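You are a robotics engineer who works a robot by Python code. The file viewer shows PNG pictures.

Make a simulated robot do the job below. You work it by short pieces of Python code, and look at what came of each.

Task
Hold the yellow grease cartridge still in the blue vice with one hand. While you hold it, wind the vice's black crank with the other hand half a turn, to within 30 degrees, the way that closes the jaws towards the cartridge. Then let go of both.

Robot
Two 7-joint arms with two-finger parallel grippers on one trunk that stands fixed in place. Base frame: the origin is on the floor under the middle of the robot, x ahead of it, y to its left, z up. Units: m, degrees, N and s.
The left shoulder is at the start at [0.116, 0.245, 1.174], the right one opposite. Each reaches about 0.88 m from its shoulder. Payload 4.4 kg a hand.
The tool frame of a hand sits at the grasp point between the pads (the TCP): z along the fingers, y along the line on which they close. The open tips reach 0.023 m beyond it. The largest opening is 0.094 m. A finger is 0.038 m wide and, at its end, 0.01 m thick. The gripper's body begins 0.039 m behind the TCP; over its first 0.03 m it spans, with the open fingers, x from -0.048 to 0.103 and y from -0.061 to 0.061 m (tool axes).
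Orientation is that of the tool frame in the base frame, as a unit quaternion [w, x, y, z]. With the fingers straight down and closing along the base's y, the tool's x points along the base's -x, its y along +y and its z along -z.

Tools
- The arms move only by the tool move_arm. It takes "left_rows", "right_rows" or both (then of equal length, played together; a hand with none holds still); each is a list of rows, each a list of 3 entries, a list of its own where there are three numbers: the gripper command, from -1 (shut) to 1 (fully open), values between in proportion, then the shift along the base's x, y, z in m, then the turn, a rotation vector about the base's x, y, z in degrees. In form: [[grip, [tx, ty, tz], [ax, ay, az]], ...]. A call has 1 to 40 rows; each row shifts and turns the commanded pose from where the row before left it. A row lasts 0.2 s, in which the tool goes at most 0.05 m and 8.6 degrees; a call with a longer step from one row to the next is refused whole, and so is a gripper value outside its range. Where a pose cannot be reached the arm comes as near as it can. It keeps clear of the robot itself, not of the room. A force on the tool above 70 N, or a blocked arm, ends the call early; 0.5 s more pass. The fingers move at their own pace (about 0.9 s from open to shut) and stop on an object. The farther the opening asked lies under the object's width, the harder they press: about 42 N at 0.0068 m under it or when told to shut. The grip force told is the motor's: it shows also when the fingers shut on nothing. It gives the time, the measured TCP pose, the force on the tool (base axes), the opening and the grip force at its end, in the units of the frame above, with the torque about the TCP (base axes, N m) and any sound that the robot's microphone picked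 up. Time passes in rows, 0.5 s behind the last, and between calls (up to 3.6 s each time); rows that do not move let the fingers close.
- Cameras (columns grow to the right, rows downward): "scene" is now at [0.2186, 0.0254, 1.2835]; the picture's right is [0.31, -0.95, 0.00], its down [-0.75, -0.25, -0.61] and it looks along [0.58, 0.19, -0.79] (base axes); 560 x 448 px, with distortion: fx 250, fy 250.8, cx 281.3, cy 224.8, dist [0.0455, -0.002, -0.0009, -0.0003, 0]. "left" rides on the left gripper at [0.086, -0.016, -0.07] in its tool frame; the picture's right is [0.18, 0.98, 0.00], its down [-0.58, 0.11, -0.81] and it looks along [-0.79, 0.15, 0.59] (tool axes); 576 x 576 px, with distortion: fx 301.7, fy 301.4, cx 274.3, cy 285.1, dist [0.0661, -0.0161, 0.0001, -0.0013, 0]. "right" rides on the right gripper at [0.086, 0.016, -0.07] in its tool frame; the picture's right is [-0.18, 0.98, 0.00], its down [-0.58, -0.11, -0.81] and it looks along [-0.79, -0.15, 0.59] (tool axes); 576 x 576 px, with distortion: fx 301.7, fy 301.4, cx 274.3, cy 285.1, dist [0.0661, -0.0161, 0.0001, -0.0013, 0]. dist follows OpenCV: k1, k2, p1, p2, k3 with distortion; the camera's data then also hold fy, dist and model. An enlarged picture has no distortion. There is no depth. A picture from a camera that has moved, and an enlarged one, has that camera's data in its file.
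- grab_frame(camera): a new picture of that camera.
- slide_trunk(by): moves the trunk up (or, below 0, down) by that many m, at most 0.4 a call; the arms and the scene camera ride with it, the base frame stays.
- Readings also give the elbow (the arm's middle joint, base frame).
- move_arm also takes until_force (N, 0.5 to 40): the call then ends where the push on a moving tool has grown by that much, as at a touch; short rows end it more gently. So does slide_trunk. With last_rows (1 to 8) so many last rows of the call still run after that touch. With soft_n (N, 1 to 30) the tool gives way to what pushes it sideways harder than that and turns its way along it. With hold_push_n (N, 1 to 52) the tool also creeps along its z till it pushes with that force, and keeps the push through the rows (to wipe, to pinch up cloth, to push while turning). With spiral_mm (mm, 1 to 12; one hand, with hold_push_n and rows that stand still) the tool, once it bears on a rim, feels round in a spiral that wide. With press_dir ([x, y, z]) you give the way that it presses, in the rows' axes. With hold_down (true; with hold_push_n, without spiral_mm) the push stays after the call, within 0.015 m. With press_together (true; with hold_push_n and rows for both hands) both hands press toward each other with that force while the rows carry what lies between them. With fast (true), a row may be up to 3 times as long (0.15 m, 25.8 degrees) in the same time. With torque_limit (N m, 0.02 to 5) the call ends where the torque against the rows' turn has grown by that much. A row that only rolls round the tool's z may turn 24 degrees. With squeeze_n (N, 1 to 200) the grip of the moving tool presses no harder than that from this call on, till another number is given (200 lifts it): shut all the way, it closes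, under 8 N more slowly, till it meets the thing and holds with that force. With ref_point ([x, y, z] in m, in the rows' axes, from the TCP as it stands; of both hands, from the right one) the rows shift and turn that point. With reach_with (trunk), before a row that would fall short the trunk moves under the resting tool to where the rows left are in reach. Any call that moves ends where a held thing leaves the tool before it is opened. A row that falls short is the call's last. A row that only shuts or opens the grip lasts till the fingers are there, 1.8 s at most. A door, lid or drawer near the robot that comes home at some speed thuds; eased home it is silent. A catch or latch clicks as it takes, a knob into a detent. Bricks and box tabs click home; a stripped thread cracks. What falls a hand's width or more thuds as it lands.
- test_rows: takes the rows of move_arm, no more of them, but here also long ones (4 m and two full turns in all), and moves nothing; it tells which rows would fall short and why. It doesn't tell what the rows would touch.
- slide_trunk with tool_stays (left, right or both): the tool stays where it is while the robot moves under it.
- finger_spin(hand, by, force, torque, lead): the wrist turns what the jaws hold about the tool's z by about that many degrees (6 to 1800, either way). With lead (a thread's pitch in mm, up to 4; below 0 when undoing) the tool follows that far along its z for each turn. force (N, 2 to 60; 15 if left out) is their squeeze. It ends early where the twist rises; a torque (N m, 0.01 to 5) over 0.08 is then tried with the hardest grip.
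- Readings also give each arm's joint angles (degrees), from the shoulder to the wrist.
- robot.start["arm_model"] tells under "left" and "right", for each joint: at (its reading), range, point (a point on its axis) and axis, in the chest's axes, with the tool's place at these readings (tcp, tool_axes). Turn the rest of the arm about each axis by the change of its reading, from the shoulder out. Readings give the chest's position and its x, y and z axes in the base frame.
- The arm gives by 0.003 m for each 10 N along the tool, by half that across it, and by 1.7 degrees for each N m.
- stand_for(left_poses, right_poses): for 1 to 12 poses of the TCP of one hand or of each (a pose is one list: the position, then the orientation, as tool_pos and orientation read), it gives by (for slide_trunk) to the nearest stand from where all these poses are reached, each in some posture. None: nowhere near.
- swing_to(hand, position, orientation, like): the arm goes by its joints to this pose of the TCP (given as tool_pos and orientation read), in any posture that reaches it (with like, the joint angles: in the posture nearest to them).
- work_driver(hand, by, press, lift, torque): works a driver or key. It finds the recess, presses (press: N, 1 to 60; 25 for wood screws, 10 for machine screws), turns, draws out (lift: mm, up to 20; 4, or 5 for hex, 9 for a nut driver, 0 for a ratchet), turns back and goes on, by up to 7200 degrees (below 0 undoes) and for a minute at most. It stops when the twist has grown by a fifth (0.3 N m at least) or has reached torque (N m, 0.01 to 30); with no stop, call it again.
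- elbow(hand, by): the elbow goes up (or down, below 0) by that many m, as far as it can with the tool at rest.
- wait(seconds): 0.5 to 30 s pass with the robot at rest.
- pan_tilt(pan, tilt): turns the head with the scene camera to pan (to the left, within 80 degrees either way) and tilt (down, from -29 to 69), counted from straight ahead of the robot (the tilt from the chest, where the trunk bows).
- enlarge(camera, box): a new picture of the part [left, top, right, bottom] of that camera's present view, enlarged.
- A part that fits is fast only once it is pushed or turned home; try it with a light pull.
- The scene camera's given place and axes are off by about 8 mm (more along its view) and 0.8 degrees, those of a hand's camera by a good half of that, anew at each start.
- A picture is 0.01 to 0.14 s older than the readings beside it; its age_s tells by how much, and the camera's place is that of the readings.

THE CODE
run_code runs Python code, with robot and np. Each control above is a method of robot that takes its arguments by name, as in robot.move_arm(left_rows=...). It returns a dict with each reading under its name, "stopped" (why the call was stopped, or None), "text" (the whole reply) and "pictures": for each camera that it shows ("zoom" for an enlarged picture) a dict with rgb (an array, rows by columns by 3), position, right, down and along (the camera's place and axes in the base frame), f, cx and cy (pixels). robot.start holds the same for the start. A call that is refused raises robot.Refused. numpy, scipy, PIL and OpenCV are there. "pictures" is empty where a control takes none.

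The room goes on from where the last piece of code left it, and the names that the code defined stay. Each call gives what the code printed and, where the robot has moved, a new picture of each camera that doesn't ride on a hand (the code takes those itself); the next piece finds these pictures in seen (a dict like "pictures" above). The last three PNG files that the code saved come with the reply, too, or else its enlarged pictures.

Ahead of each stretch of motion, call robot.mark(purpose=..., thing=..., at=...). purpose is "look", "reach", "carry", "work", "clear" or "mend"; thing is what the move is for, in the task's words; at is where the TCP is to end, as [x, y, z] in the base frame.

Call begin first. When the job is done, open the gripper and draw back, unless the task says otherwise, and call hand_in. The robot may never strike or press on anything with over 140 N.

Request:
begin()

```text
The code runs in /workdir/runs/start0.
clock: 0.0
left_tool_pos: [0.3976, 0.3867, 1.1312]
left_orientation: [0.0, 0.0, 1.0, 0.0]
left_ft_force: [-0.7, 0.7, -0.3]
left_torque: [0.0, 0.02, 0.02]
left_width: 0.0942
left_gripper_force: 0.1
left_joint angles: [2.1, 92.9, 34.5, 134.6, 107.6, -103.4, 48.4]
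left_elbow: [0.153, 0.6175, 1.2043]
right_tool_pos: [0.6322, -0.0903, 1.1893]
right_orientation: [0.0, 0.0, 1.0, 0.0]
right_ft_force: [0.5, 0.4, 0.1]
right_torque: [0.02, -0.03, 0.03]
right_width: 0.0941
right_gripper_force: 0.0
right_joint angles: [99.4, 48.3, -51.7, 94.4, -84.4, 110.6, -110.8]
right_elbow: [0.488, -0.3803, 1.2274]
trunk travel left (down, up): [-0.187, 0.201]
chest position: [0.0965, -0.0002, 1.1793]
chest axes: [[0.9674, 0.0, -0.2534], [0.0, 1.0, 0.0], [0.2534, 0.0, 0.9674]]
head pan, tilt: [18.2, 52.1]
at 0 s; pictures: scene
```

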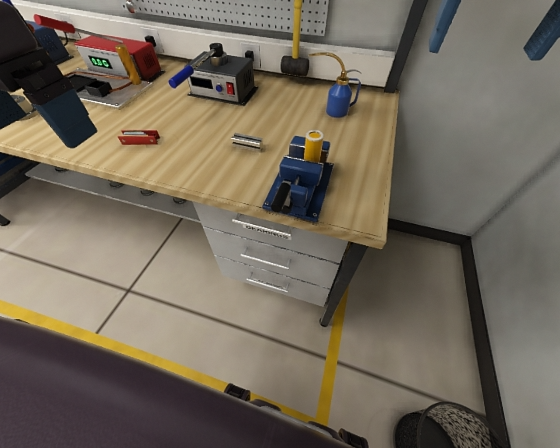

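```python
from PIL import Image
print(robot.start.keys())
print(robot.start['arm_model'])
p=robot.start['pictures']['scene']
print({k:v for k,v in p.items() if k!='rgb'})
z=robot.enlarge(camera='scene',box=[245,115,365,235])
print(z['text'])
print({k:v for k,v in z['pictures']['zoom'].items() if k!='rgb'}, z['pictures']['zoom']['rgb'].shape)
Z0=z['pictures']['zoom']
Image.fromarray(Z0['rgb']).save('z0.png')
L0=robot.grab_frame(camera='left')['pictures']['left']
R0=robot.grab_frame(camera='right')['pictures']['right']
Image.fromarray(L0['rgb']).save('l0.png')
Image.fromarray(R0['rgb']).save('r0.png')
```

```text
dict_keys(['stopped', 'text', 'clock', 'left_tool_pos', 'left_orientation', 'left_ft_force', 'left_torque', 'left_width', 'left_gripper_force', 'left_joint angles', 'left_elbow', 'right_tool_pos', 'right_orientation', 'right_ft_force', 'right_torque', 'right_width', 'right_gripper_force', 'right_joint angles', 'right_elbow', 'trunk travel left (down, up)', 'chest position', 'chest axes', 'head pan, tilt', 'pictures', 'arm_model'])
{'left': {'at': [2.09, 92.86, 34.52, 134.59, 107.57, -103.42, 48.42], 'range': [[-66.0, 170.0], [-23.0, 147.0], [-147.0, 147.0], [2.0, 144.0], [-164.0, 164.0], [-115.0, 115.0], [-172.0, 172.0]], 'point': [[0.02, 0.1708, 0.0], [0.0208, 0.2448, 0.0], [0.0218, 0.357, 0.0056], [0.0496, 0.6175, 0.0376], [0.1303, 0.5588, 0.0949], [0.2632, 0.3878, 0.1861], [0.2772, 0.3878, 0.1329]], 'axis': [[0.0, -0.9553, -0.2955], [0.9993, -0.0108, 0.0349], [-0.009, -0.9987, -0.0501], [0.5955, 0.0349, -0.8026], [-0.5657, 0.7276, -0.3881], [-0.7236, -0.6637, -0.1896], [-0.2535, 0.0, 0.9673]], 'slides': [False, False, False, False, False, False, False], 'tcp': [0.3043, 0.3878, 0.0294], 'tool_axes': [[-0.9673, -0.0001, -0.2535], [-0.0001, 1.0, -0.0001], [0.2535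, 0.0, -0.9673]]}, 'right': {'at': [99.4, 48.33, -51.73, 94.44, -84.41, 110.64, -110.85], 'range': [[-66.0, 170.0], [-23.0, 147.0], [-147.0, 147.0], [2.0, 144.0], [-164.0, 164.0], [-115.0, 115.0], [-172.0, 172.0]], 'point': [[0.02, -0.1708, 0.0], [0.0416, -0.2373, 0.0243], [0.1364, -0.2881, 0.0564], [0.3672, -0.3801, 0.1457], [0.4204, -0.2956, 0.2029], [0.4752, -0.09, 0.3028], [0.4891, -0.0901, 0.2496]], 'axis': [[0.0, -0.9553, 0.2955], [0.1633, -0.2916, -0.9425], [0.8444, -0.4527, 0.2864], [-0.4442, -0.2931, 0.8466], [0.2331, 0.8746, 0.4251], [-0.9042, 0.3558, -0.2363], [0.2528, -0.0001, -0.9675]], 'slides': [False, False, False, False, False, False, False], 'tcp': [0.5161, -0.0901, 0.146], 'tool_axes': [[-0.9675, 0.0, -0.2528], [0.0, 1.0, -0.0001], [0.2528, -0.0001, -0.9675]]}}
{'position': array([0.2186, 0.0254, 1.2835]), 'right': array([ 0.312 , -0.9501,  0.    ]), 'down': array([-0.7494, -0.2461, -0.6146]), 'along': array([ 0.5839,  0.1918, -0.7888]), 'f': 250.0, 'cx': 281.3, 'cy': 224.8, 'fy': 250.8, 'dist': array([ 0.0455, -0.002 , -0.0009, -0.0003,  0.    ]), 'model': 'radial', 'age_s': 0.022}
3.76 times; it has an f, cx and cy of its own
{'position': array([0.2186, 0.0254, 1.2835]), 'right': array([ 0.312 , -0.9501,  0.    ]), 'down': array([-0.7494, -0.2461, -0.6146]), 'along': array([ 0.5839,  0.1918, -0.7888]), 'f': 940.1, 'cx': 191.5, 'cy': 407.2, 'age_s': 0.022} (445, 560, 3)
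at 0 s; pictures: z0.png, l0.png, r0.png
```

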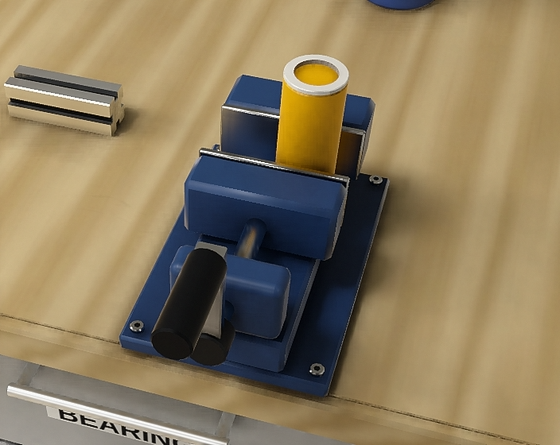

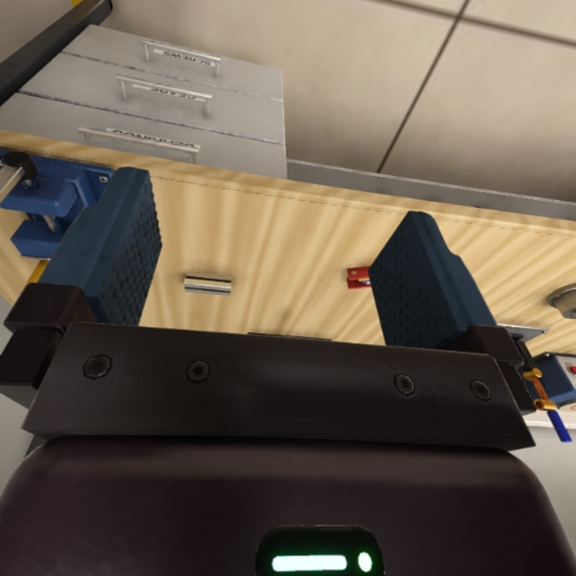

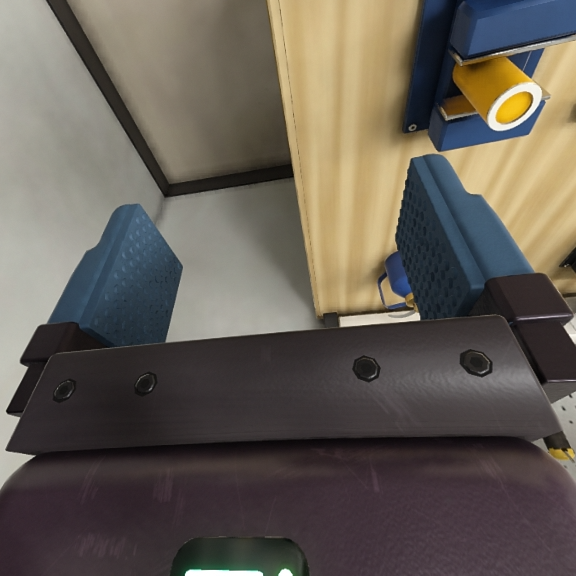

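```python
def zoom(cam,box,name):
    z=robot.enlarge(camera=cam,box=box)['pictures']['zoom']
    Image.fromarray(z['rgb']).save(name)
    print(name,{k:v for k,v in z.items() if k!='rgb'},z['rgb'].shape)
    return z
ZS=zoom('scene',[255,155,335,225],'zs.png')
ZL=zoom('left',[0,130,160,290],'zl.png')
ZR=zoom('right',[396,0,576,180],'zr.png')
print({k:v for k,v in L0.items() if k!='rgb'})
print({k:v for k,v in R0.items() if k!='rgb'})
```

```text
zs.png {'position': array([0.2186, 0.0254, 1.2835]), 'right': array([ 0.312 , -0.9501,  0.    ]), 'down': array([-0.7494, -0.2461, -0.6146]), 'along': array([ 0.5839,  0.1918, -0.7888]), 'f': 1602.1, 'cx': 192.5, 'cy': 443.8, 'age_s': 0.022} (445, 560, 3)
zl.png {'position': array([0.312 , 0.371 , 1.2014]), 'right': array([-0.1821,  0.9833, -0.    ]), 'down': array([0.5816, 0.1077, 0.8064]), 'along': array([ 0.7929,  0.1468, -0.5914]), 'f': 1111.0, 'cx': 976.7, 'cy': 558.1, 'age_s': 0.02} (576, 576, 3)
zr.png {'position': array([ 0.5456, -0.0758,  1.2587]), 'right': array([1.847e-01, 9.828e-01, 9.000e-04]), 'down': array([ 0.581 , -0.11  ,  0.8065]), 'along': array([ 0.7927, -0.1484, -0.5914]), 'f': 1010.1, 'cx': -389.5, 'cy': 912.1, 'age_s': 0.027} (576, 576, 3)
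{'position': array([0.312 , 0.371 , 1.2014]), 'right': array([-0.1821,  0.9833, -0.    ]), 'down': array([0.5816, 0.1077, 0.8064]), 'along': array([ 0.7929,  0.1468, -0.5914]), 'f': 301.7, 'cx': 274.3, 'cy': 285.1, 'fy': 301.4, 'dist': array([ 0.0661, -0.0161,  0.0001, -0.0013,  0.    ]), 'model': 'radial', 'age_s': 0.02}
{'position': array([ 0.5456, -0.0758,  1.2587]), 'right': array([1.847e-01, 9.828e-01, 9.000e-04]), 'down': array([ 0.581 , -0.11  ,  0.8065]), 'along': array([ 0.7927, -0.1484, -0.5914]), 'f': 301.7, 'cx': 274.3, 'cy': 285.1, 'fy': 301.4, 'dist': array([ 0.0661, -0.0161,  0.0001, -0.0013,  0.    ]), 'model': 'radial', 'age_s': 0.027}
at 0 s; pictures: zs.png, zl.png, zr.png
```

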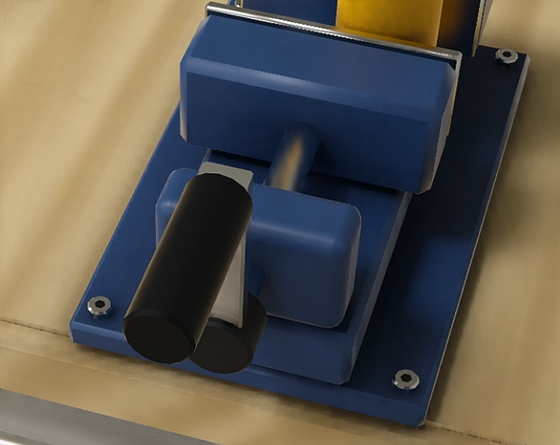

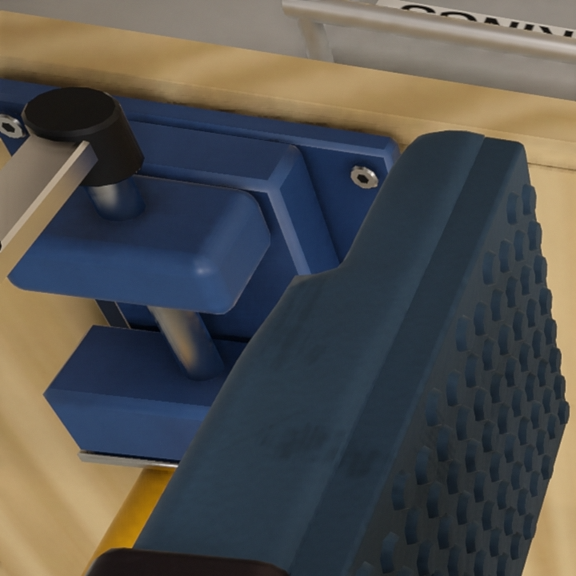

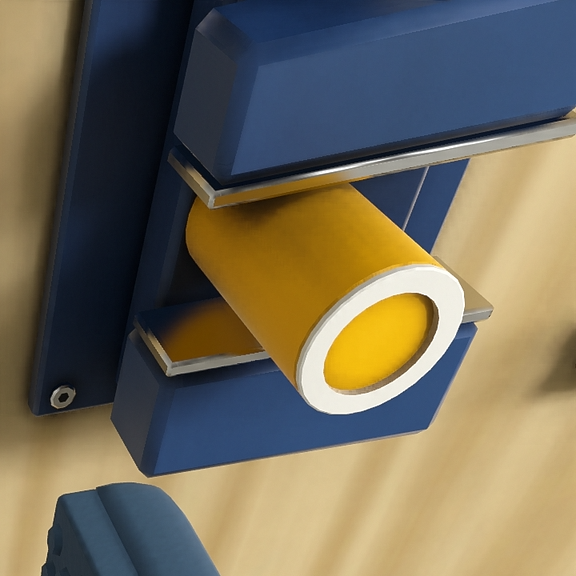

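```python
import cv2
np.set_printoptions(precision=4,suppress=True)
def ray(p,u,v):
    if 'dist' in p:
        K=np.array([[p['f'],0,p['cx']],[0,p['fy'],p['cy']],[0,0,1]])
        x,y=cv2.undistortPoints(np.array([[[u,v]]],float),K,np.array(p['dist']))[0,0]
    else:
        x=(u-p['cx'])/p['f']; y=(v-p['cy'])/p['f']
    d=x*np.array(p['right'])+y*np.array(p['down'])+np.array(p['along'])
    return np.array(p['position']),d/np.linalg.norm(d)
def tri(*obs):
    A=np.zeros((3,3));b=np.zeros(3);rs=[ray(*o) for o in obs]
    for o,d in rs:
        M=np.eye(3)-np.outer(d,d);A+=M;b+=M@o
    X=np.linalg.solve(A,b)
    return X,[round(float(np.linalg.norm(np.cross(X-o,d))),4) for o,d in rs]
def proj(p,X):
    d=np.array(X)-p['position'];x=d@p['right'];y=d@p['down'];z=d@p['along']
    if 'dist' in p:
        K=np.array([[p['f'],0,p['cx']],[0,p['fy'],p['cy']],[0,0,1]])
        return cv2.projectPoints(np.array([[x,y,z]],float),np.zeros(3),np.zeros(3),K,np.array(p['dist']))[0][0,0]
    return np.array([p['cx']+p['f']*x/z,p['cy']+p['f']*y/z])
def onz(p,u,v,z):
    o,d=ray(p,u,v);return o+d*(z-o[2])/d[2]
print('cart top',tri((Z0,316,74),(ZR,380,339)))
print('bolt FR',tri((ZS,506,55),(ZR,62,398)))
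print('bolt NL',tri((ZS,98,304),(ZL,364,177)))
print('bolt NR',tri((ZS,405,378),(ZL,9,126)))
print('hub',tri((ZS,222,345),(ZL,70,110)))
print('movjaw plate R top',tri((ZS,459,55),(ZR,213,203)))
print('movjaw plate L top',tri((ZS,208,5),(ZR,576+10,125)))
print('movjaw plate R top (L)',tri((ZS,459,55),(ZL,81,458)))
print('fixjaw plate R top',tri((Z0,366,131),(ZR,169,370)))
print('fixjaw plate L top',tri((Z0,222,106),(ZR,491,314)))
```

```text
cart top (array([0.7151, 0.1105, 0.9649]), [0.0005, 0.0005])
bolt FR (array([0.7869, 0.0695, 0.843 ]), [0.0013, 0.0013])
bolt NL (array([0.6031, 0.1893, 0.8363]), [0.0006, 0.0006])
bolt NR (array([0.6023, 0.0697, 0.838 ]), [0.0007, 0.0007])
hub (array([0.559 , 0.1269, 0.8814]), [0.0001, 0.0001])
movjaw plate R top (array([0.6946, 0.0795, 0.9108]), [0.0004, 0.0004])
movjaw plate L top (array([0.6925, 0.1752, 0.9127]), [0.0005, 0.0005])
movjaw plate R top (L) (array([0.7036, 0.0808, 0.9062]), [0.0017, 0.0017])
fixjaw plate R top (array([0.7428, 0.0782, 0.9131]), [0.0007, 0.0007])
fixjaw plate L top (array([0.7445, 0.1766, 0.9103]), [0.0001, 0.0001])
at 0 s; pictures: none, as the robot has not moved
```

```python
def onx(p,u,v,x):
    o,d=ray(p,u,v);return o+d*(x-o[0])/d[0]
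for x in (0.559,0.563,0.567):
    print(x,'root',onx(ZS,221,200,x),'armtop',onx(ZS,199,172,x),onx(ZS,249,183,x),'arm bottom R',onx(ZS,240,327,x), 'ZL arm', onx(ZL,85,143,x),onx(ZL,0,248,x),onx(ZL,27,140,x))
for z in (0.93,0.94,0.95):
    print('end',onz(ZS,159,335,z),onz(ZS,124,328,z),onz(ZS,194,343,z))
print('bench edge',onz(Z0,0,338,0.825),onz(Z0,500,440,0.825))
ZS2=zoom('scene',[262,176,304,218],'zs2.png')
ZS3=zoom('scene',[180,150,400,330],'zs3.png')
ZL2=zoom('left',[0,135,80,215],'zl2.png')
```

```text
0.559 root [0.559  0.1281 0.9471] armtop [0.559  0.1352 0.9564] [0.559  0.1196 0.9565] arm bottom R [0.559  0.1208 0.8925] ZL arm [0.559  0.1374 0.8959] [0.559  0.1374 0.9463] [0.559  0.1224 0.8985]
0.563 root [0.563  0.1294 0.9431] armtop [0.563  0.1365 0.9525] [0.563  0.1207 0.9526] arm bottom R [0.563  0.1219 0.888 ] ZL arm [0.563  0.1336 0.891 ] [0.563  0.1336 0.9422] [0.563  0.1184 0.8936]
0.567 root [0.567  0.1306 0.9392] armtop [0.567  0.1377 0.9487] [0.567  0.1218 0.9488] arm bottom R [0.567  0.1231 0.8834] ZL arm [0.567  0.1298 0.886 ] [0.567  0.1299 0.9381] [0.567  0.1144 0.8887]
end [0.5159 0.1335 0.93  ] [0.5153 0.1442 0.93  ] [0.5161 0.1227 0.93  ]
end [0.5075 0.1304 0.94  ] [0.5069 0.1409 0.94  ] [0.5077 0.1199 0.94  ]
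end [0.4991 0.1274 0.95  ] [0.4985 0.1375 0.95  ] [0.4993 0.1172 0.95  ]
bench edge [0.5735 0.2742 0.825 ] [ 0.5922 -0.0474  0.825 ]
zs2.png {'position': array([0.2186, 0.0254, 1.2835]), 'right': array([ 0.312 , -0.9501,  0.    ]), 'down': array([-0.7494, -0.2461, -0.6146]), 'along': array([ 0.5839,  0.1918, -0.7888]), 'f': 2667.3, 'cx': 261.8, 'cy': 518.0, 'age_s': 0.022} (445, 560, 3)
zs3.png {'position': array([0.2186, 0.0254, 1.2835]), 'right': array([ 0.312 , -0.9501,  0.    ]), 'down': array([-0.7494, -0.2461, -0.6146]), 'along': array([ 0.5839,  0.1918, -0.7888]), 'f': 624.4, 'cx': 258.7, 'cy': 185.2, 'age_s': 0.022} (445, 560, 3)
zl2.png {'position': array([0.312 , 0.371 , 1.2014]), 'right': array([-0.1821,  0.9833, -0.    ]), 'down': array([0.5816, 0.1077, 0.8064]), 'along': array([ 0.7929,  0.1468, -0.5914]), 'f': 2232.3, 'cx': 1950.6, 'cy': 1072.9, 'age_s': 0.02} (576, 576, 3)
at 0 s; pictures: zs2.png, zs3.png, zl2.png
```

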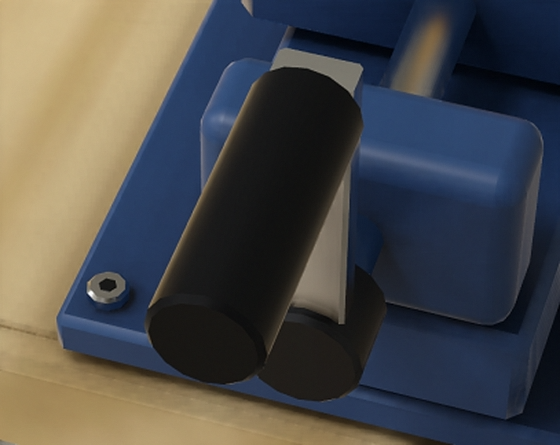

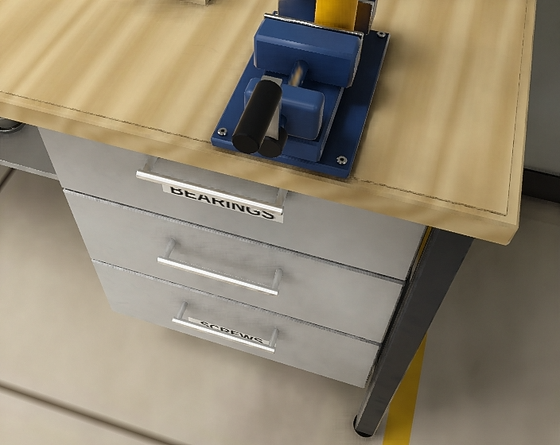

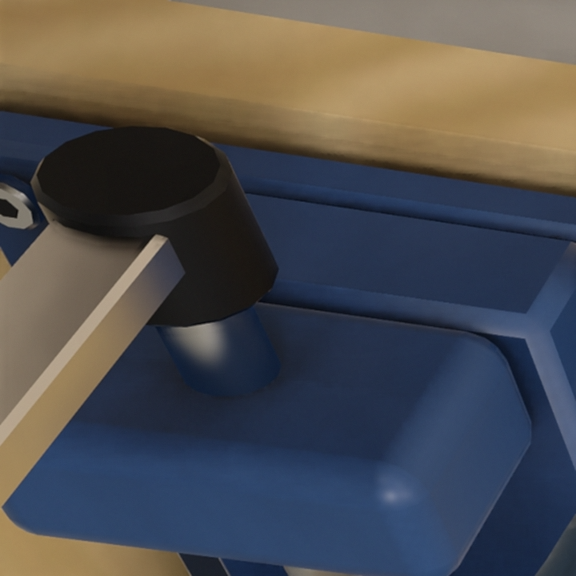

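```python
from scipy.spatial.transform import Rotation as Rot, Slerp
def q2R(q): return Rot.from_quat([q[1],q[2],q[3],q[0]])
def R2q(R):
    x,y,z,w=R.as_quat(); return [float(w),float(x),float(y),float(z)]
def rv(ax,deg): return Rot.from_rotvec(np.radians(deg)*np.array(ax,float))
DOWN=q2R([0,0,1,0])
S=robot.start
PL=np.array(S['left_tool_pos']);PR=np.array(S['right_tool_pos'])
def rows_from(poses,p0,R0_,grips):
    rows=[]
    for (p,R),g in zip(poses,grips):
        rows.append([float(g),[float(a) for a in (p-p0)],[float(a) for a in np.degrees((R*R0_.inv()).as_rotvec())]])
        p0,R0_=p,R
    return rows
C=np.array([0.7151,0.1105,0.945])
for yaw,tilt in [(0,0),(30,0),(30,10),(30,20),(45,15),(60,20)]:
    R=rv([0,0,1],yaw)*rv([0,1,0],-tilt)*DOWN
    t=robot.test_rows(right_rows=rows_from([(C+[0,0,0.08],R),(C,R)],PR,DOWN,[1,1]))
    print(yaw,tilt,t['text'])
hub=np.array([0.528,0.128,0.8814]);rad=0.064
H=rv([0,1,0],-90)*DOWN
for r0 in (0,90,-90):
    poses=[(hub+[-0.07,0,rad],H),(hub+[-0.06,0,rad],rv([1,0,0],r0)*H)]
    for a in range(0,181,30):
        poses.append((hub+rv([1,0,0],a).apply([0,0,rad]),rv([1,0,0],a+r0)*H))
    t=robot.test_rows(left_rows=rows_from(poses,PL,DOWN,[1]*len(poses)))
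    print(r0,t['text'])
    print(robot.stand_for(left_poses=[list(map(float,p))+R2q(R) for p,R in poses])['text'])
```

```text
0 0 every row is in reach
30 0 every row is in reach
30 10 every row is in reach
30 20 every row is in reach
45 15 every row is in reach
60 20 right hand would fall short: row 2 (row 2: joint 7 at its end (1 is at the shoulder); short by 0.071 m and 1.0 degrees; another posture of the arm reaches the last pose; with reach_with the robot looks for a place from which the rows are in reach)
0 left hand would fall short: row 1, 2, 3, 4, 5, 6, 7, 8, 9 (row 1: joint 4 at its end (1 is at the shoulder); short by 0.27 m and 75.0 degrees; another posture of the arm reaches the last pose; with reach_with the robot looks for a place from which the rows are in reach)
by: 0.0
90 left hand would fall short: row 1, 2, 3, 4, 5, 6, 7, 8, 9 (row 1: joint 4 at its end (1 is at the shoulder); short by 0.27 m and 75.0 degrees; another posture of the arm reaches the last pose; with reach_with the robot looks for a place from which the rows are in reach)
by: 0.0
-90 left hand would fall short: row 1, 2, 3, 4, 5, 6, 7, 8, 9 (row 1: joint 4 at its end (1 is at the shoulder); short by 0.27 m and 75.0 degrees; another posture of the arm reaches the last pose; with reach_with the robot looks for a place from which the rows are in reach)
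by: 0.0
at 0 s; pictures: scene
```

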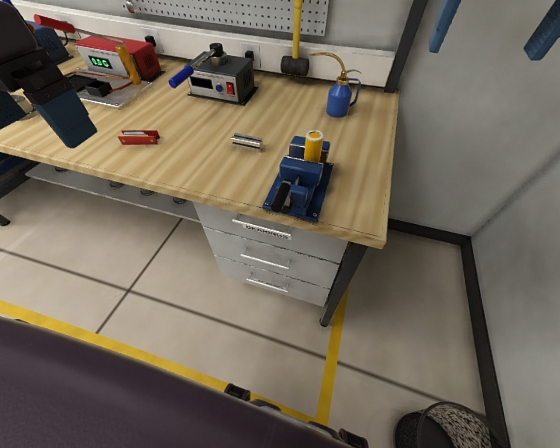

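```python
AM=S['arm_model']
CP=np.array(S['chest position']);CA=np.array(S['chest axes']).T  # columns = axes
def fk(side,q,cp=None,ca=None):
    cp=CP if cp is None else cp; ca=CA if ca is None else ca
    m=AM[side];R=np.eye(3);t=np.zeros(3);pts=[];axs=[]
    for i in range(7):
        a=np.array(m['axis'][i]);a/=np.linalg.norm(a);p=np.array(m['point'][i])
        pts.append(cp+ca@(R@p+t));axs.append(ca@R@a)
        Ri=Rot.from_rotvec(a*np.radians(q[i]-m['at'][i])).as_matrix()
        t=t+R@(p-Ri@p);R=R@Ri
    tcp=cp+ca@(R@np.array(m['tcp'])+t);TA=ca@R@np.array(m['tool_axes']).T
    return tcp,Rot.from_matrix(TA),np.array(pts),np.array(axs)
for s in('left','right'):
    o=fk(s,S[s+'_joint angles']);print(o[0],R2q(o[1]));print(o[2])
from scipy.optimize import least_squares
def ik(side,p,R,q0,w=1e-4,margin=3):
    rg=np.array(AM[side]['range']);q0=np.clip(q0,rg[:,0]+margin+.1,rg[:,1]-margin-.1)
    def f(q):
        t,Rr,_,_=fk(side,q);return np.r_[(t-p),0.3*(Rr*R.inv()).as_rotvec(),w*np.radians(q-q0)]
    r=least_squares(f,q0,bounds=(rg[:,0]+margin,rg[:,1]-margin))
    return r.x,np.linalg.norm(r.fun[:6])
rng=np.random.default_rng(0)
rg=np.array(AM['left']['range'])
for i in range(25):
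    q,e=ik('left',hub+[0,0,rad],H,rng.uniform(rg[:,0],rg[:,1]))
    if e<1e-3: print(np.round(q),fk('left',q)[2][3])
```

```text
[0.3983 0.3874 1.1307] [-0.00010392944571782394, 0.0003540130230645682, 0.9999999305405669, 5.284232415604194e-05]
[[0.1158 0.1706 1.1742]
 [0.1166 0.2446 1.174 ]
 [0.119  0.3568 1.1793]
 [0.1541 0.6173 1.2033]
 [0.2467 0.5585 1.2383]
 [0.3983 0.3874 1.2927]
 [0.3983 0.3874 1.2377]]
[ 0.6329 -0.09    1.1899] [-0.0003155606022018389, 0.0004584267936875034, 0.9999996434323292, 0.0006351390364848439]
[[ 0.1158 -0.171   1.1742]
 [ 0.1429 -0.2375  1.1923]
 [ 0.2428 -0.2883  1.1993]
 [ 0.4887 -0.3801  1.2272]
 [ 0.5547 -0.2957  1.2691]
 [ 0.6331 -0.0901  1.3519]
 [ 0.633  -0.0902  1.297 ]]
[  86.   48. -113.  133.  151.  112.  -61.] [0.4696 0.4094 1.12  ]
[  9.  14. -28. 131. -48. -46.  47.] [0.1097 0.3151 0.8047]
[   2.   -2.  -20.  131.  142.   33. -153.] [0.0637 0.2214 0.8028]
[ 32.  42. -54. 132. -49. -76.  77.] [0.2611 0.4548 0.8936]
[ 56.  51. -80. 133. -43. -95.  95.] [0.3724 0.471  0.998 ]
[ -3. -20. -12. 131. -11. -24. -12.] [0.0385 0.1107 0.8319]
[  86.   48. -113.  133.  -29. -112.  119.] [0.4696 0.4095 1.12  ]
[ 43.  48. -66. 133. 133.  85. -95.] [0.3161 0.4714 0.9415]
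[ -3. -20. -12. 131. -11. -24. -12.] [0.0385 0.1107 0.8319]
[  73.   52.  -98.  133.  -36. -105.  107.] [0.4302 0.4473 1.0654]
at 0 s; pictures: none, as the robot has not moved
```

```python
qL0=np.array(S['left_joint angles'])
pre=np.array([0.468,0.1285,0.955])
for seed in ([9,14,-28,131,-48,-46,47],[20,30,-40,131,-50,-62,62],[32,42,-54,132,-49,-76,77]):
    q1,e=ik('left',pre,H,np.array(seed,float));print('target',np.round(q1),e)
    poses=[]
    for s in np.linspace(0,1,11)[1:]:
        t,R,pts,_=fk('left',qL0+s*(q1-qL0));poses.append((t,R))
        print(round(s,1),t,R.apply([0,0,1]),R.apply([1,0,0]),pts[3])
    print(robot.test_rows(left_rows=rows_from(poses,PL,DOWN,[1]*len(poses)))['text'])
    q=q1
    for a in range(0,181,30):
        P=(hub+rv([1,0,0],a).apply([0,0,rad]),rv([1,0,0],a)*H);poses.append(P)
        q,e=ik('left',*P,q);print(a,np.round(q),round(e,4),fk('left',q)[2][3])
    print(robot.test_rows(left_rows=rows_from(poses,PL,DOWN,[1]*len(poses)))['text'])
```

```text
target [  1.  14. -33. 139. -53. -46.  47.] 1.098233163797101e-08
0.1 [0.4269 0.4041 1.0771] [ 0.1454 -0.0092 -0.9893] [-0.9863 -0.0802 -0.1443] [0.1436 0.6185 1.1496]
0.2 [0.4496 0.4123 1.0252] [ 0.2838  0.0011 -0.9589] [-0.9498 -0.137  -0.2813] [0.1326 0.6118 1.0962]
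0.3 [0.4668 0.4098 0.9773] [ 0.4145  0.021  -0.9098] [-0.8957 -0.1675 -0.4119] [0.1211 0.5972 1.0443]
0.4 [0.4794 0.3957 0.9363] [ 0.538   0.0413 -0.8419] [-0.826  -0.1735 -0.5363] [0.1096 0.5749 0.9952]
0.5 [0.4878 0.3698 0.905 ] [ 0.6544  0.0549 -0.7541] [-0.7398 -0.1598 -0.6536] [0.0982 0.5455 0.9498]
0.6 [0.4925 0.333  0.8857] [ 0.762   0.0581 -0.645 ] [-0.6345 -0.1324 -0.7615] [0.0874 0.5096 0.9093]
0.7 [0.4934 0.2873 0.8804] [ 0.8567  0.0502 -0.5134] [-0.5074 -0.0983 -0.8561] [0.0773 0.4679 0.8745]
0.8 [0.4901 0.2356 0.8902] [ 0.9324  0.034  -0.3598] [-0.3573 -0.0632 -0.9318] [0.0682 0.4216 0.8462]
0.9 [0.4818 0.1814 0.9154] [ 0.9823  0.0151 -0.1868] [-0.1863 -0.0304 -0.982 ] [0.0604 0.3715 0.8249]
1.0 [0.468  0.1285 0.955 ] [ 1.  0. -0.] [-0.  0. -1.] [0.0539 0.3188 0.8111]
every row is in reach
0 [  9.  14. -28. 131. -48. -46.  48.] 0.0 [0.1109 0.3169 0.805 ]
30 [ 14.  17. -36. 128. -54. -54.  26.] 0.0 [0.1455 0.3314 0.8088]
60 [ 18.  20. -43. 124. -59. -59.   5.] 0.0 [0.1735 0.344  0.8148]
90 [ 22.  23. -49. 119. -62. -63. -16.] 0.0 [0.195  0.3604 0.8234]
120 [ 24.  28. -54. 115. -64. -66. -38.] 0.0 [0.2117 0.3831 0.8356]
150 [ 26.  33. -58. 114. -64. -68. -60.] 0.0 [0.2259 0.4124 0.8533]
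180 [ 29.  40. -62. 114. -63. -71. -84.] 0.0 [0.2399 0.4456 0.878 ]
every row is in reach
target [ 13.  30. -44. 140. -56. -64.  62.] 9.665065225145723e-09
0.1 [0.4264 0.4064 1.0811] [ 0.1286  0.0402 -0.9909] [-0.9872 -0.0901 -0.1317] [0.1491 0.6186 1.1591]
0.2 [0.4496 0.4168 1.0332] [ 0.2503  0.091  -0.9639] [-0.954  -0.1467 -0.2616] [0.145  0.6146 1.1147]
0.3 [0.4685 0.4166 0.9891] [ 0.3684  0.1414 -0.9188] [-0.9055 -0.1693 -0.3891] [0.1419 0.6051 1.0709]
0.4 [0.4837 0.4046 0.9513] [ 0.486   0.1814 -0.855 ] [-0.8427 -0.1623 -0.5134] [0.1396 0.5903 1.0283]
0.5 [0.4954 0.3803 0.9218] [ 0.6038  0.2032 -0.7708] [-0.7629 -0.133  -0.6327] [0.1382 0.5704 0.9877]
0.6 [0.5031 0.3443 0.9027] [ 0.7195  0.2016 -0.6645] [-0.6618 -0.0909 -0.7441] [0.1376 0.5457 0.9498]
0.7 [0.5058 0.2981 0.8959] [ 0.8269  0.1753 -0.5343] [-0.5351 -0.0469 -0.8435] [0.1375 0.5167 0.9152]
0.8 [0.502  0.2442 0.9022] [ 0.9166  0.1273 -0.3791] [-0.3808 -0.0117 -0.9246] [0.1379 0.4838 0.8845]
0.9 [0.4899 0.1863 0.9222] [ 0.9777  0.0651 -0.1996] [-0.2004  0.0056 -0.9797] [0.1386 0.4477 0.858 ]
1.0 [0.468  0.1285 0.955 ] [ 1. -0. -0.] [-0.  0. -1.] [0.1395 0.4089 0.8362]
every row is in reach
0 [ 19.  30. -40. 132. -50. -62.  64.] 0.0 [0.1838 0.4034 0.8387]
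30 [ 25.  30. -48. 129. -53. -69.  39.] 0.0 [0.2241 0.3995 0.8463]
60 [ 31.  31. -56. 124. -56. -74.  15.] 0.0 [0.2545 0.396  0.8552]
90 [ 35.  33. -63. 120. -57. -78.  -7.] 0.0 [0.2769 0.3991 0.8664]
120 [ 38.  35. -69. 116. -58. -81. -29.] 0.0 [0.2941 0.4106 0.8815]
150 [ 41.  39. -75. 114. -57. -83. -52.] 0.0 [0.3085 0.4297 0.902 ]
180 [ 44.  45. -81. 115. -56. -86. -75.] 0.0 [0.3224 0.4534 0.93  ]
every row is in reach
target [ 27.  42. -58. 140. -55. -80.  74.] 1.0691476162438009e-08
0.1 [0.4253 0.4071 1.0837] [ 0.1081  0.0761 -0.9912] [-0.9887 -0.0957 -0.1152] [0.1542 0.6184 1.1659]
0.2 [0.4483 0.4179 1.0387] [ 0.2118  0.1565 -0.9647] [-0.9598 -0.1525 -0.2354] [0.1566 0.6155 1.1283]
0.3 [0.4681 0.418  0.9977] [ 0.3173  0.2303 -0.9199] [-0.9175 -0.1708 -0.3592] [0.161  0.6086 1.0909]
0.4 [0.4851 0.4061 0.9627] [ 0.4296  0.2874 -0.8561] [-0.861  -0.1554 -0.4843] [0.1674 0.5977 1.0545]
0.5 [0.4992 0.382  0.9354] [ 0.55    0.3189 -0.7719] [-0.7859 -0.115  -0.6075] [0.1755 0.5828 1.0196]
0.6 [0.5093 0.3459 0.9175] [ 0.6751  0.3179 -0.6657] [-0.6861 -0.0613 -0.725 ] [0.1851 0.5643 0.9869]
0.7 [0.5135 0.2995 0.9103] [ 0.7962  0.2809 -0.5358] [-0.5563 -0.0084 -0.831 ] [0.1957 0.5423 0.9567]
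0.8 [0.5097 0.2452 0.9143] [ 0.9006  0.2096 -0.3808] [-0.3949  0.0283 -0.9183] [0.2071 0.5174 0.9294]
0.9 [0.4952 0.1866 0.9296] [ 0.9732  0.1115 -0.2011] [-0.206   0.0346 -0.9779] [0.2188 0.4897 0.9054]
1.0 [0.468  0.1285 0.955 ] [ 1. -0. -0.] [-0. -0. -1.] [0.2306 0.46   0.8849]
every row is in reach
0 [ 32.  42. -54. 132. -49. -76.  77.] 0.0 [0.2621 0.4552 0.8944]
30 [ 39.  40. -62. 129. -50. -83.  50.] 0.0 [0.3021 0.4353 0.9019]
60 [ 45.  38. -70. 125. -50. -88.  26.] 0.0 [0.3324 0.418  0.9108]
90 [ 49.  38. -78. 120. -50. -91.   3.] 0.0 [0.3544 0.4084 0.9223]
120 [ 53.  39. -86. 116. -50. -94. -19.] 0.0 [0.3712 0.4082 0.9377]
150 [ 57.  41. -93. 114. -48. -97. -41.] 0.0 [0.3859 0.416  0.9589]
180 [  62.   44. -101.  115.  -46.  -99.  -64.] 0.0 [0.3996 0.4288 0.9872]
every row is in reach
at 0 s; pictures: scene
```

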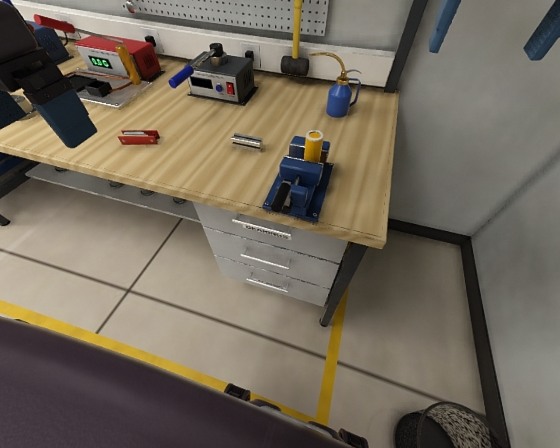

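```python
pre=np.array([0.468,0.1285,0.9475])
q1,e=ik('left',pre,H,np.array([15,22,-34,131,-49,-54,55.]));print(q1)
hov=np.array([0.7151,0.1105,1.015])
N=18
u=np.linspace(0,1,N+1)[1:]
ss=0.35*u+0.65*(3*u**2-2*u**3)
def left_path(b):
    out=[]
    for s in ss:
        t,R,_,_=fk('left',qL0+s*(q1-qL0))
        tl=PL+s*(pre-PL);Rl=rv([0,1,0],-90*s)*DOWN
        out.append((tl+b*(t-tl),Slerp([0,1],Rot.concatenate([Rl,R]))(b)))
    out[-1]=(pre,H)
    return out
def bez(a,b,c,s): return (1-s)**2*a+2*s*(1-s)*b+s*s*c
rp=[(bez(PR,np.array([0.705,0.085,1.11]),hov,s),DOWN) for s in ss]
g=lambda w: 2*w/0.094-1
rr=rows_from(rp,PR,DOWN,[1]*8+[g(0.07)]*(N-8))
for b in (0.2,0.4,0.6,0.8,1.0):
    lr=rows_from(left_path(b),PL,DOWN,[1]*8+[g(0.055)]*(N-8))
    print(b,max(np.linalg.norm(r[1]) for r in lr),max(np.linalg.norm(r[2]) for r in lr),robot.test_rows(left_rows=lr,right_rows=rr)['text'])
print(ik('right',C,DOWN,np.array(S['right_joint angles'])))
```

```text
[  5.8181  22.5643 -37.9087 138.3822 -56.2163 -54.3981  56.5399]
0.2 0.025130117385021952 6.567817103308245 left hand would fall short: row 6, 7, 8, 9, 10, 11, 12, 13, 14, 15, 16, 17, 18 (row 6: joint 4 at its end (1 is at the shoulder); short by 0.019 m and 5.0 degrees; another posture of the arm reaches the last pose; with reach_with the robot looks for a place from which the rows are in reach)
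0.4 0.026446465733798757 6.535230196654098 left hand would fall short: row 7, 8, 9, 10, 11, 12, 13, 14, 15, 16, 17, 18 (row 7: joint 1, 4 at its end (1 is at the shoulder); short by 0.007 m and 2.0 degrees; another posture of the arm reaches the last pose; with reach_with the robot looks for a place from which the rows are in reach)
0.6 0.02829061767723936 6.574394185282543 left hand would fall short: row 12, 13, 14, 15, 16, 17, 18 (row 12: joint 1, 2 at its end (1 is at the shoulder); short by 0.015 m and 3.0 degrees; another posture of the arm reaches the last pose; with reach_with the robot looks for a place from which the rows are in reach)
0.8 0.03143768938046165 6.6492632683609365 every row is in reach
1.0 0.03558980757349035 6.791395188526553 every row is in reach
(array([  95.6405,   12.3364,  -67.9134,   51.8598, -102.1073,   88.1405,
       -122.1038]), np.float64(9.52584849777847e-08))
at 0 s; pictures: scene
```

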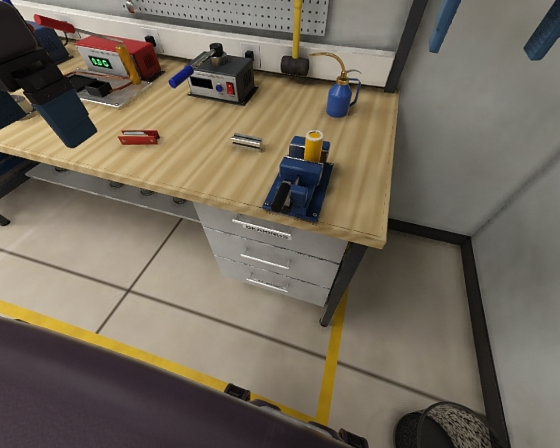

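```python
pre=np.array([0.463,0.1285,0.9465])
q1,e=ik('left',pre,H,np.array([15,22,-34,131,-49,-54,55.]));print(q1)
def sm(x): x=np.clip(x,0,1);return 3*x*x-2*x**3
lp=left_path(0.92)
lp2=[]
for (p,R),s in zip(lp,ss):
    p=p.copy();k=sm((s-0.45)/0.5);p[0]=(1-k)*p[0]+k*pre[0];lp2.append((p,R))
def clear(p,R,w):
    pts=np.array([[x,sy*(w/2+t),z] for x in(-.019,0,.019) for sy in(-1,1) for t in(0,.012) for z in(.023,0,-.02)])
    P=p+R.apply(pts)
    dx=np.maximum(0,0.503-P[:,0]);dr=np.maximum(0,np.hypot(P[:,1]-.1286,P[:,2]-.9455)-.011)
    return np.hypot(dx,dr).min()
for p,R in lp2: print(p,round(clear(p,R,0.055),3))
lr=rows_from(lp2,PL,DOWN,[1]*6+[g(0.055)]*(N-6))
print(robot.test_rows(left_rows=lr,right_rows=rr)['text'])
ext=[(hub+rv([1,0,0],a).apply([0,0,rad]),rv([1,0,0],a)*H) for a in range(0,181,15)]
ext.append((ext[-1][0]+[-0.06,0,0],ext[-1][1]))
print(robot.test_rows(left_rows=rows_from(lp2+ext,PL,DOWN,[0]*40),right_rows=rows_from(rp+[(C,DOWN)]*len(ext),PR,DOWN,[0]*40))['text'])
ext=[(hub+rv([1,0,0],-a).apply([0,0,rad]),rv([1,0,0],-a)*H) for a in range(0,181,15)]
print(robot.test_rows(left_rows=rows_from(lp2+ext,PL,DOWN,[0]*40),right_rows=rows_from(rp+[(C,DOWN)]*len(ext),PR,DOWN,[0]*40))['text'])
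```

```text
[  5.0767  22.6682 -38.3467 138.7404 -57.0385 -54.2871  56.8722]
[0.4056 0.3918 1.1182] 0.27
[0.4154 0.3974 1.1004] 0.263
[0.4269 0.4032 1.078 ] 0.257
[0.4389 0.408  1.0522] 0.25
[0.4508 0.4103 1.0239] 0.242
[0.4618 0.4087 0.9949] 0.234
[0.4715 0.4019 0.9666] 0.224
[0.4796 0.3891 0.9409] 0.21
[0.4853 0.3699 0.9194] 0.191
[0.4861 0.345  0.9035] 0.167
[0.4825 0.3153 0.894 ] 0.139
[0.4765 0.2826 0.8911] 0.11
[0.4703 0.249  0.8942] 0.08
[0.4659 0.2165 0.9022] 0.049
[0.4636 0.187  0.9134] 0.02
[0.463  0.1619 0.9258] 0.014
[0.463  0.1421 0.9374] 0.017
[0.463  0.1285 0.9465] 0.024
every row is in reach
every row is in reach
left hand would fall short: row 30, 31 (row 30: the arm would meet the robot's body; short by 0.012 m and 11.0 degrees; another posture of the arm reaches the last pose; with reach_with the robot looks for a place from which the rows are in reach)
at 0 s; pictures: scene
```

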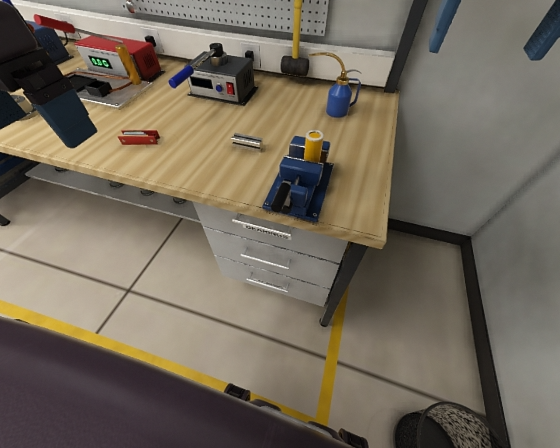

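```python
robot.mark(purpose='reach',thing='yellow grease cartridge (right hand) and black crank (left hand)',at=[0.7151,0.1105,0.945])
r=robot.move_arm(left_rows=lr,right_rows=rr)
print(r['text'])
L1=robot.grab_frame(camera='left')['pictures']['left']
R1=robot.grab_frame(camera='right')['pictures']['right']
Image.fromarray(L1['rgb']).save('l1.png')
Image.fromarray(R1['rgb']).save('r1.png')
```

```text
clock: 4.1
left_tool_pos: [0.4613, 0.1289, 0.947]
left_orientation: [0.707, -0.002, 0.707, 0.002]
left_ft_force: [0.3, 0.2, -0.3]
left_torque: [0.01, -0.02, -0.01]
left_width: 0.0551
left_gripper_force: 0.0
left_joint angles: [12.3, 31.3, -45.3, 139.2, -58.1, -64.7, 64.6]
left_elbow: [0.1352, 0.4152, 0.8387]
right_tool_pos: [0.7157, 0.1107, 1.0162]
right_orientation: [-0.002, 0.0, 1.0, 0.0]
right_ft_force: [-1.2, 1.0, 0.1]
right_torque: [0.0, -0.01, 0.05]
right_width: 0.0701
right_gripper_force: 0.0
right_joint angles: [104.2, 16.1, -73.4, 54.1, -91.0, 89.4, -120.6]
right_elbow: [0.51, -0.172, 1.1839]
left joints allow a turn about the tool's z of: [270.0, -150.0]
right joints allow a turn about the tool's z of: [290.0, -50.0]
trunk travel left (down, up): [-0.187, 0.201]
chest position: [0.0966, -0.0002, 1.1791]
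chest axes: [[0.9672, 0.0, -0.254], [0.0, 1.0, 0.0], [0.254, 0.0, 0.9672]]
head pan, tilt: [18.2, 52.1]
at 4 s; pictures: scene, l1.png, r1.png
```

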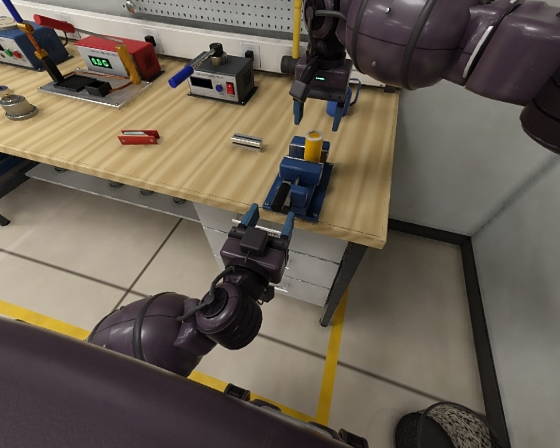

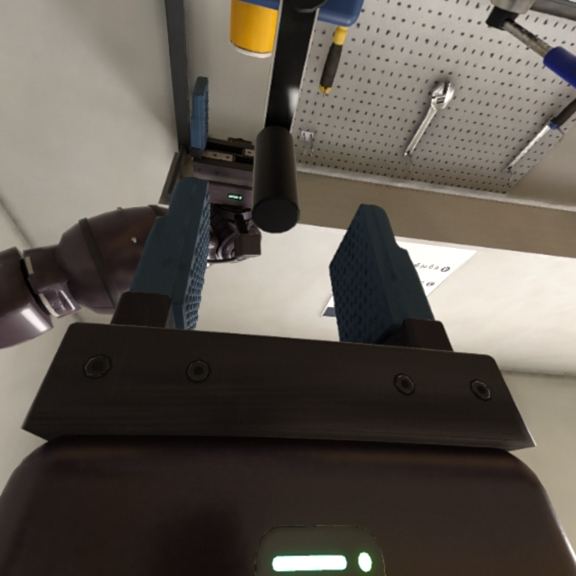

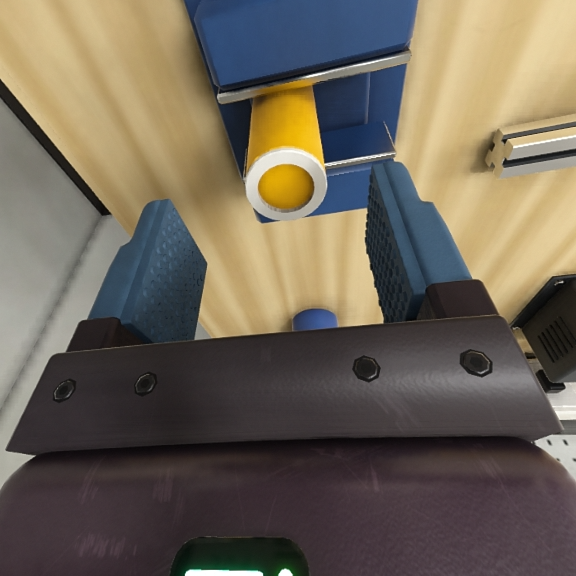

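```python
r1=r
ZL1=zoom('left',[150,30,430,310],'zl1.png')
ZR1=zoom('right',[130,30,430,330],'zr1.png')
ZS4=zoom('scene',[220,95,390,245],'zs4.png')
```

```text
zl1.png {'position': array([0.392 , 0.113 , 0.8608]), 'right': array([-0.0044,  0.9828, -0.1842]), 'down': array([-0.8079,  0.1052,  0.5799]), 'along': array([0.5894, 0.1514, 0.7935]), 'f': 629.0, 'cx': 255.8, 'cy': 518.7, 'age_s': 0.033} (576, 576, 3)
zr1.png {'position': array([0.6295, 0.1247, 1.0871]), 'right': array([ 0.1867,  0.9825, -0.0037]), 'down': array([ 0.5854, -0.1082,  0.8036]), 'along': array([ 0.789 , -0.1522, -0.5952]), 'f': 588.6, 'cx': 276.7, 'cy': 484.4, 'age_s': 0.04} (576, 576, 3)
zs4.png {'position': array([0.2188, 0.0254, 1.2833]), 'right': array([ 0.312 , -0.9501,  0.    ]), 'down': array([-0.7494, -0.2461, -0.6146]), 'along': array([ 0.5839,  0.1918, -0.7888]), 'f': 753.7, 'cx': 209.5, 'cy': 384.7, 'age_s': 0.036} (445, 560, 3)
at 4 s; pictures: zl1.png, zr1.png, zs4.png
```

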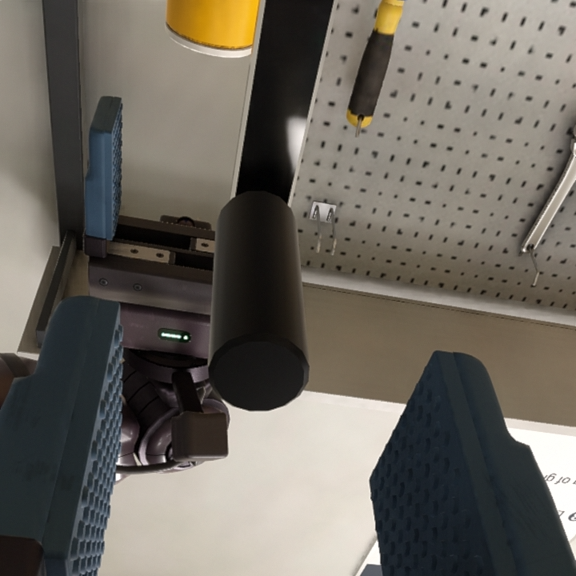

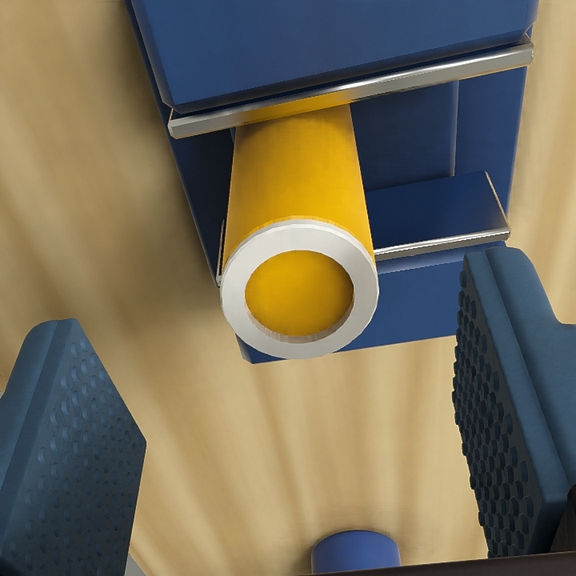

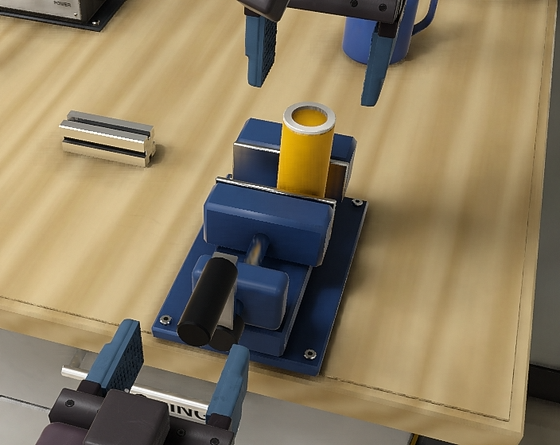

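```python
ZL1b=zoom('left',[220,0,370,150],'zl1b.png')
ZS5=zoom('scene',[232,172,312,236],'zs5.png')
ZS6=zoom('scene',[280,100,355,160],'zs6.png')
```

```text
zl1b.png {'position': array([0.392 , 0.113 , 0.8608]), 'right': array([-0.0044,  0.9828, -0.1842]), 'down': array([-0.8079,  0.1052,  0.5799]), 'along': array([0.5894, 0.1514, 0.7935]), 'f': 1177.4, 'cx': 208.3, 'cy': 1081.0, 'age_s': 0.033} (576, 576, 3)
zs5.png {'position': array([0.2188, 0.0254, 1.2833]), 'right': array([ 0.312 , -0.9501,  0.    ]), 'down': array([-0.7494, -0.2461, -0.6146]), 'along': array([ 0.5839,  0.1918, -0.7888]), 'f': 1750.1, 'cx': 344.6, 'cy': 367.4, 'age_s': 0.036} (445, 560, 3)
zs6.png {'position': array([0.2188, 0.0254, 1.2833]), 'right': array([ 0.312 , -0.9501,  0.    ]), 'down': array([-0.7494, -0.2461, -0.6146]), 'along': array([ 0.5839,  0.1918, -0.7888]), 'f': 1880.3, 'cx': 9.8, 'cy': 925.6, 'age_s': 0.036} (445, 560, 3)
at 4 s; pictures: zl1b.png, zs5.png, zs6.png
```

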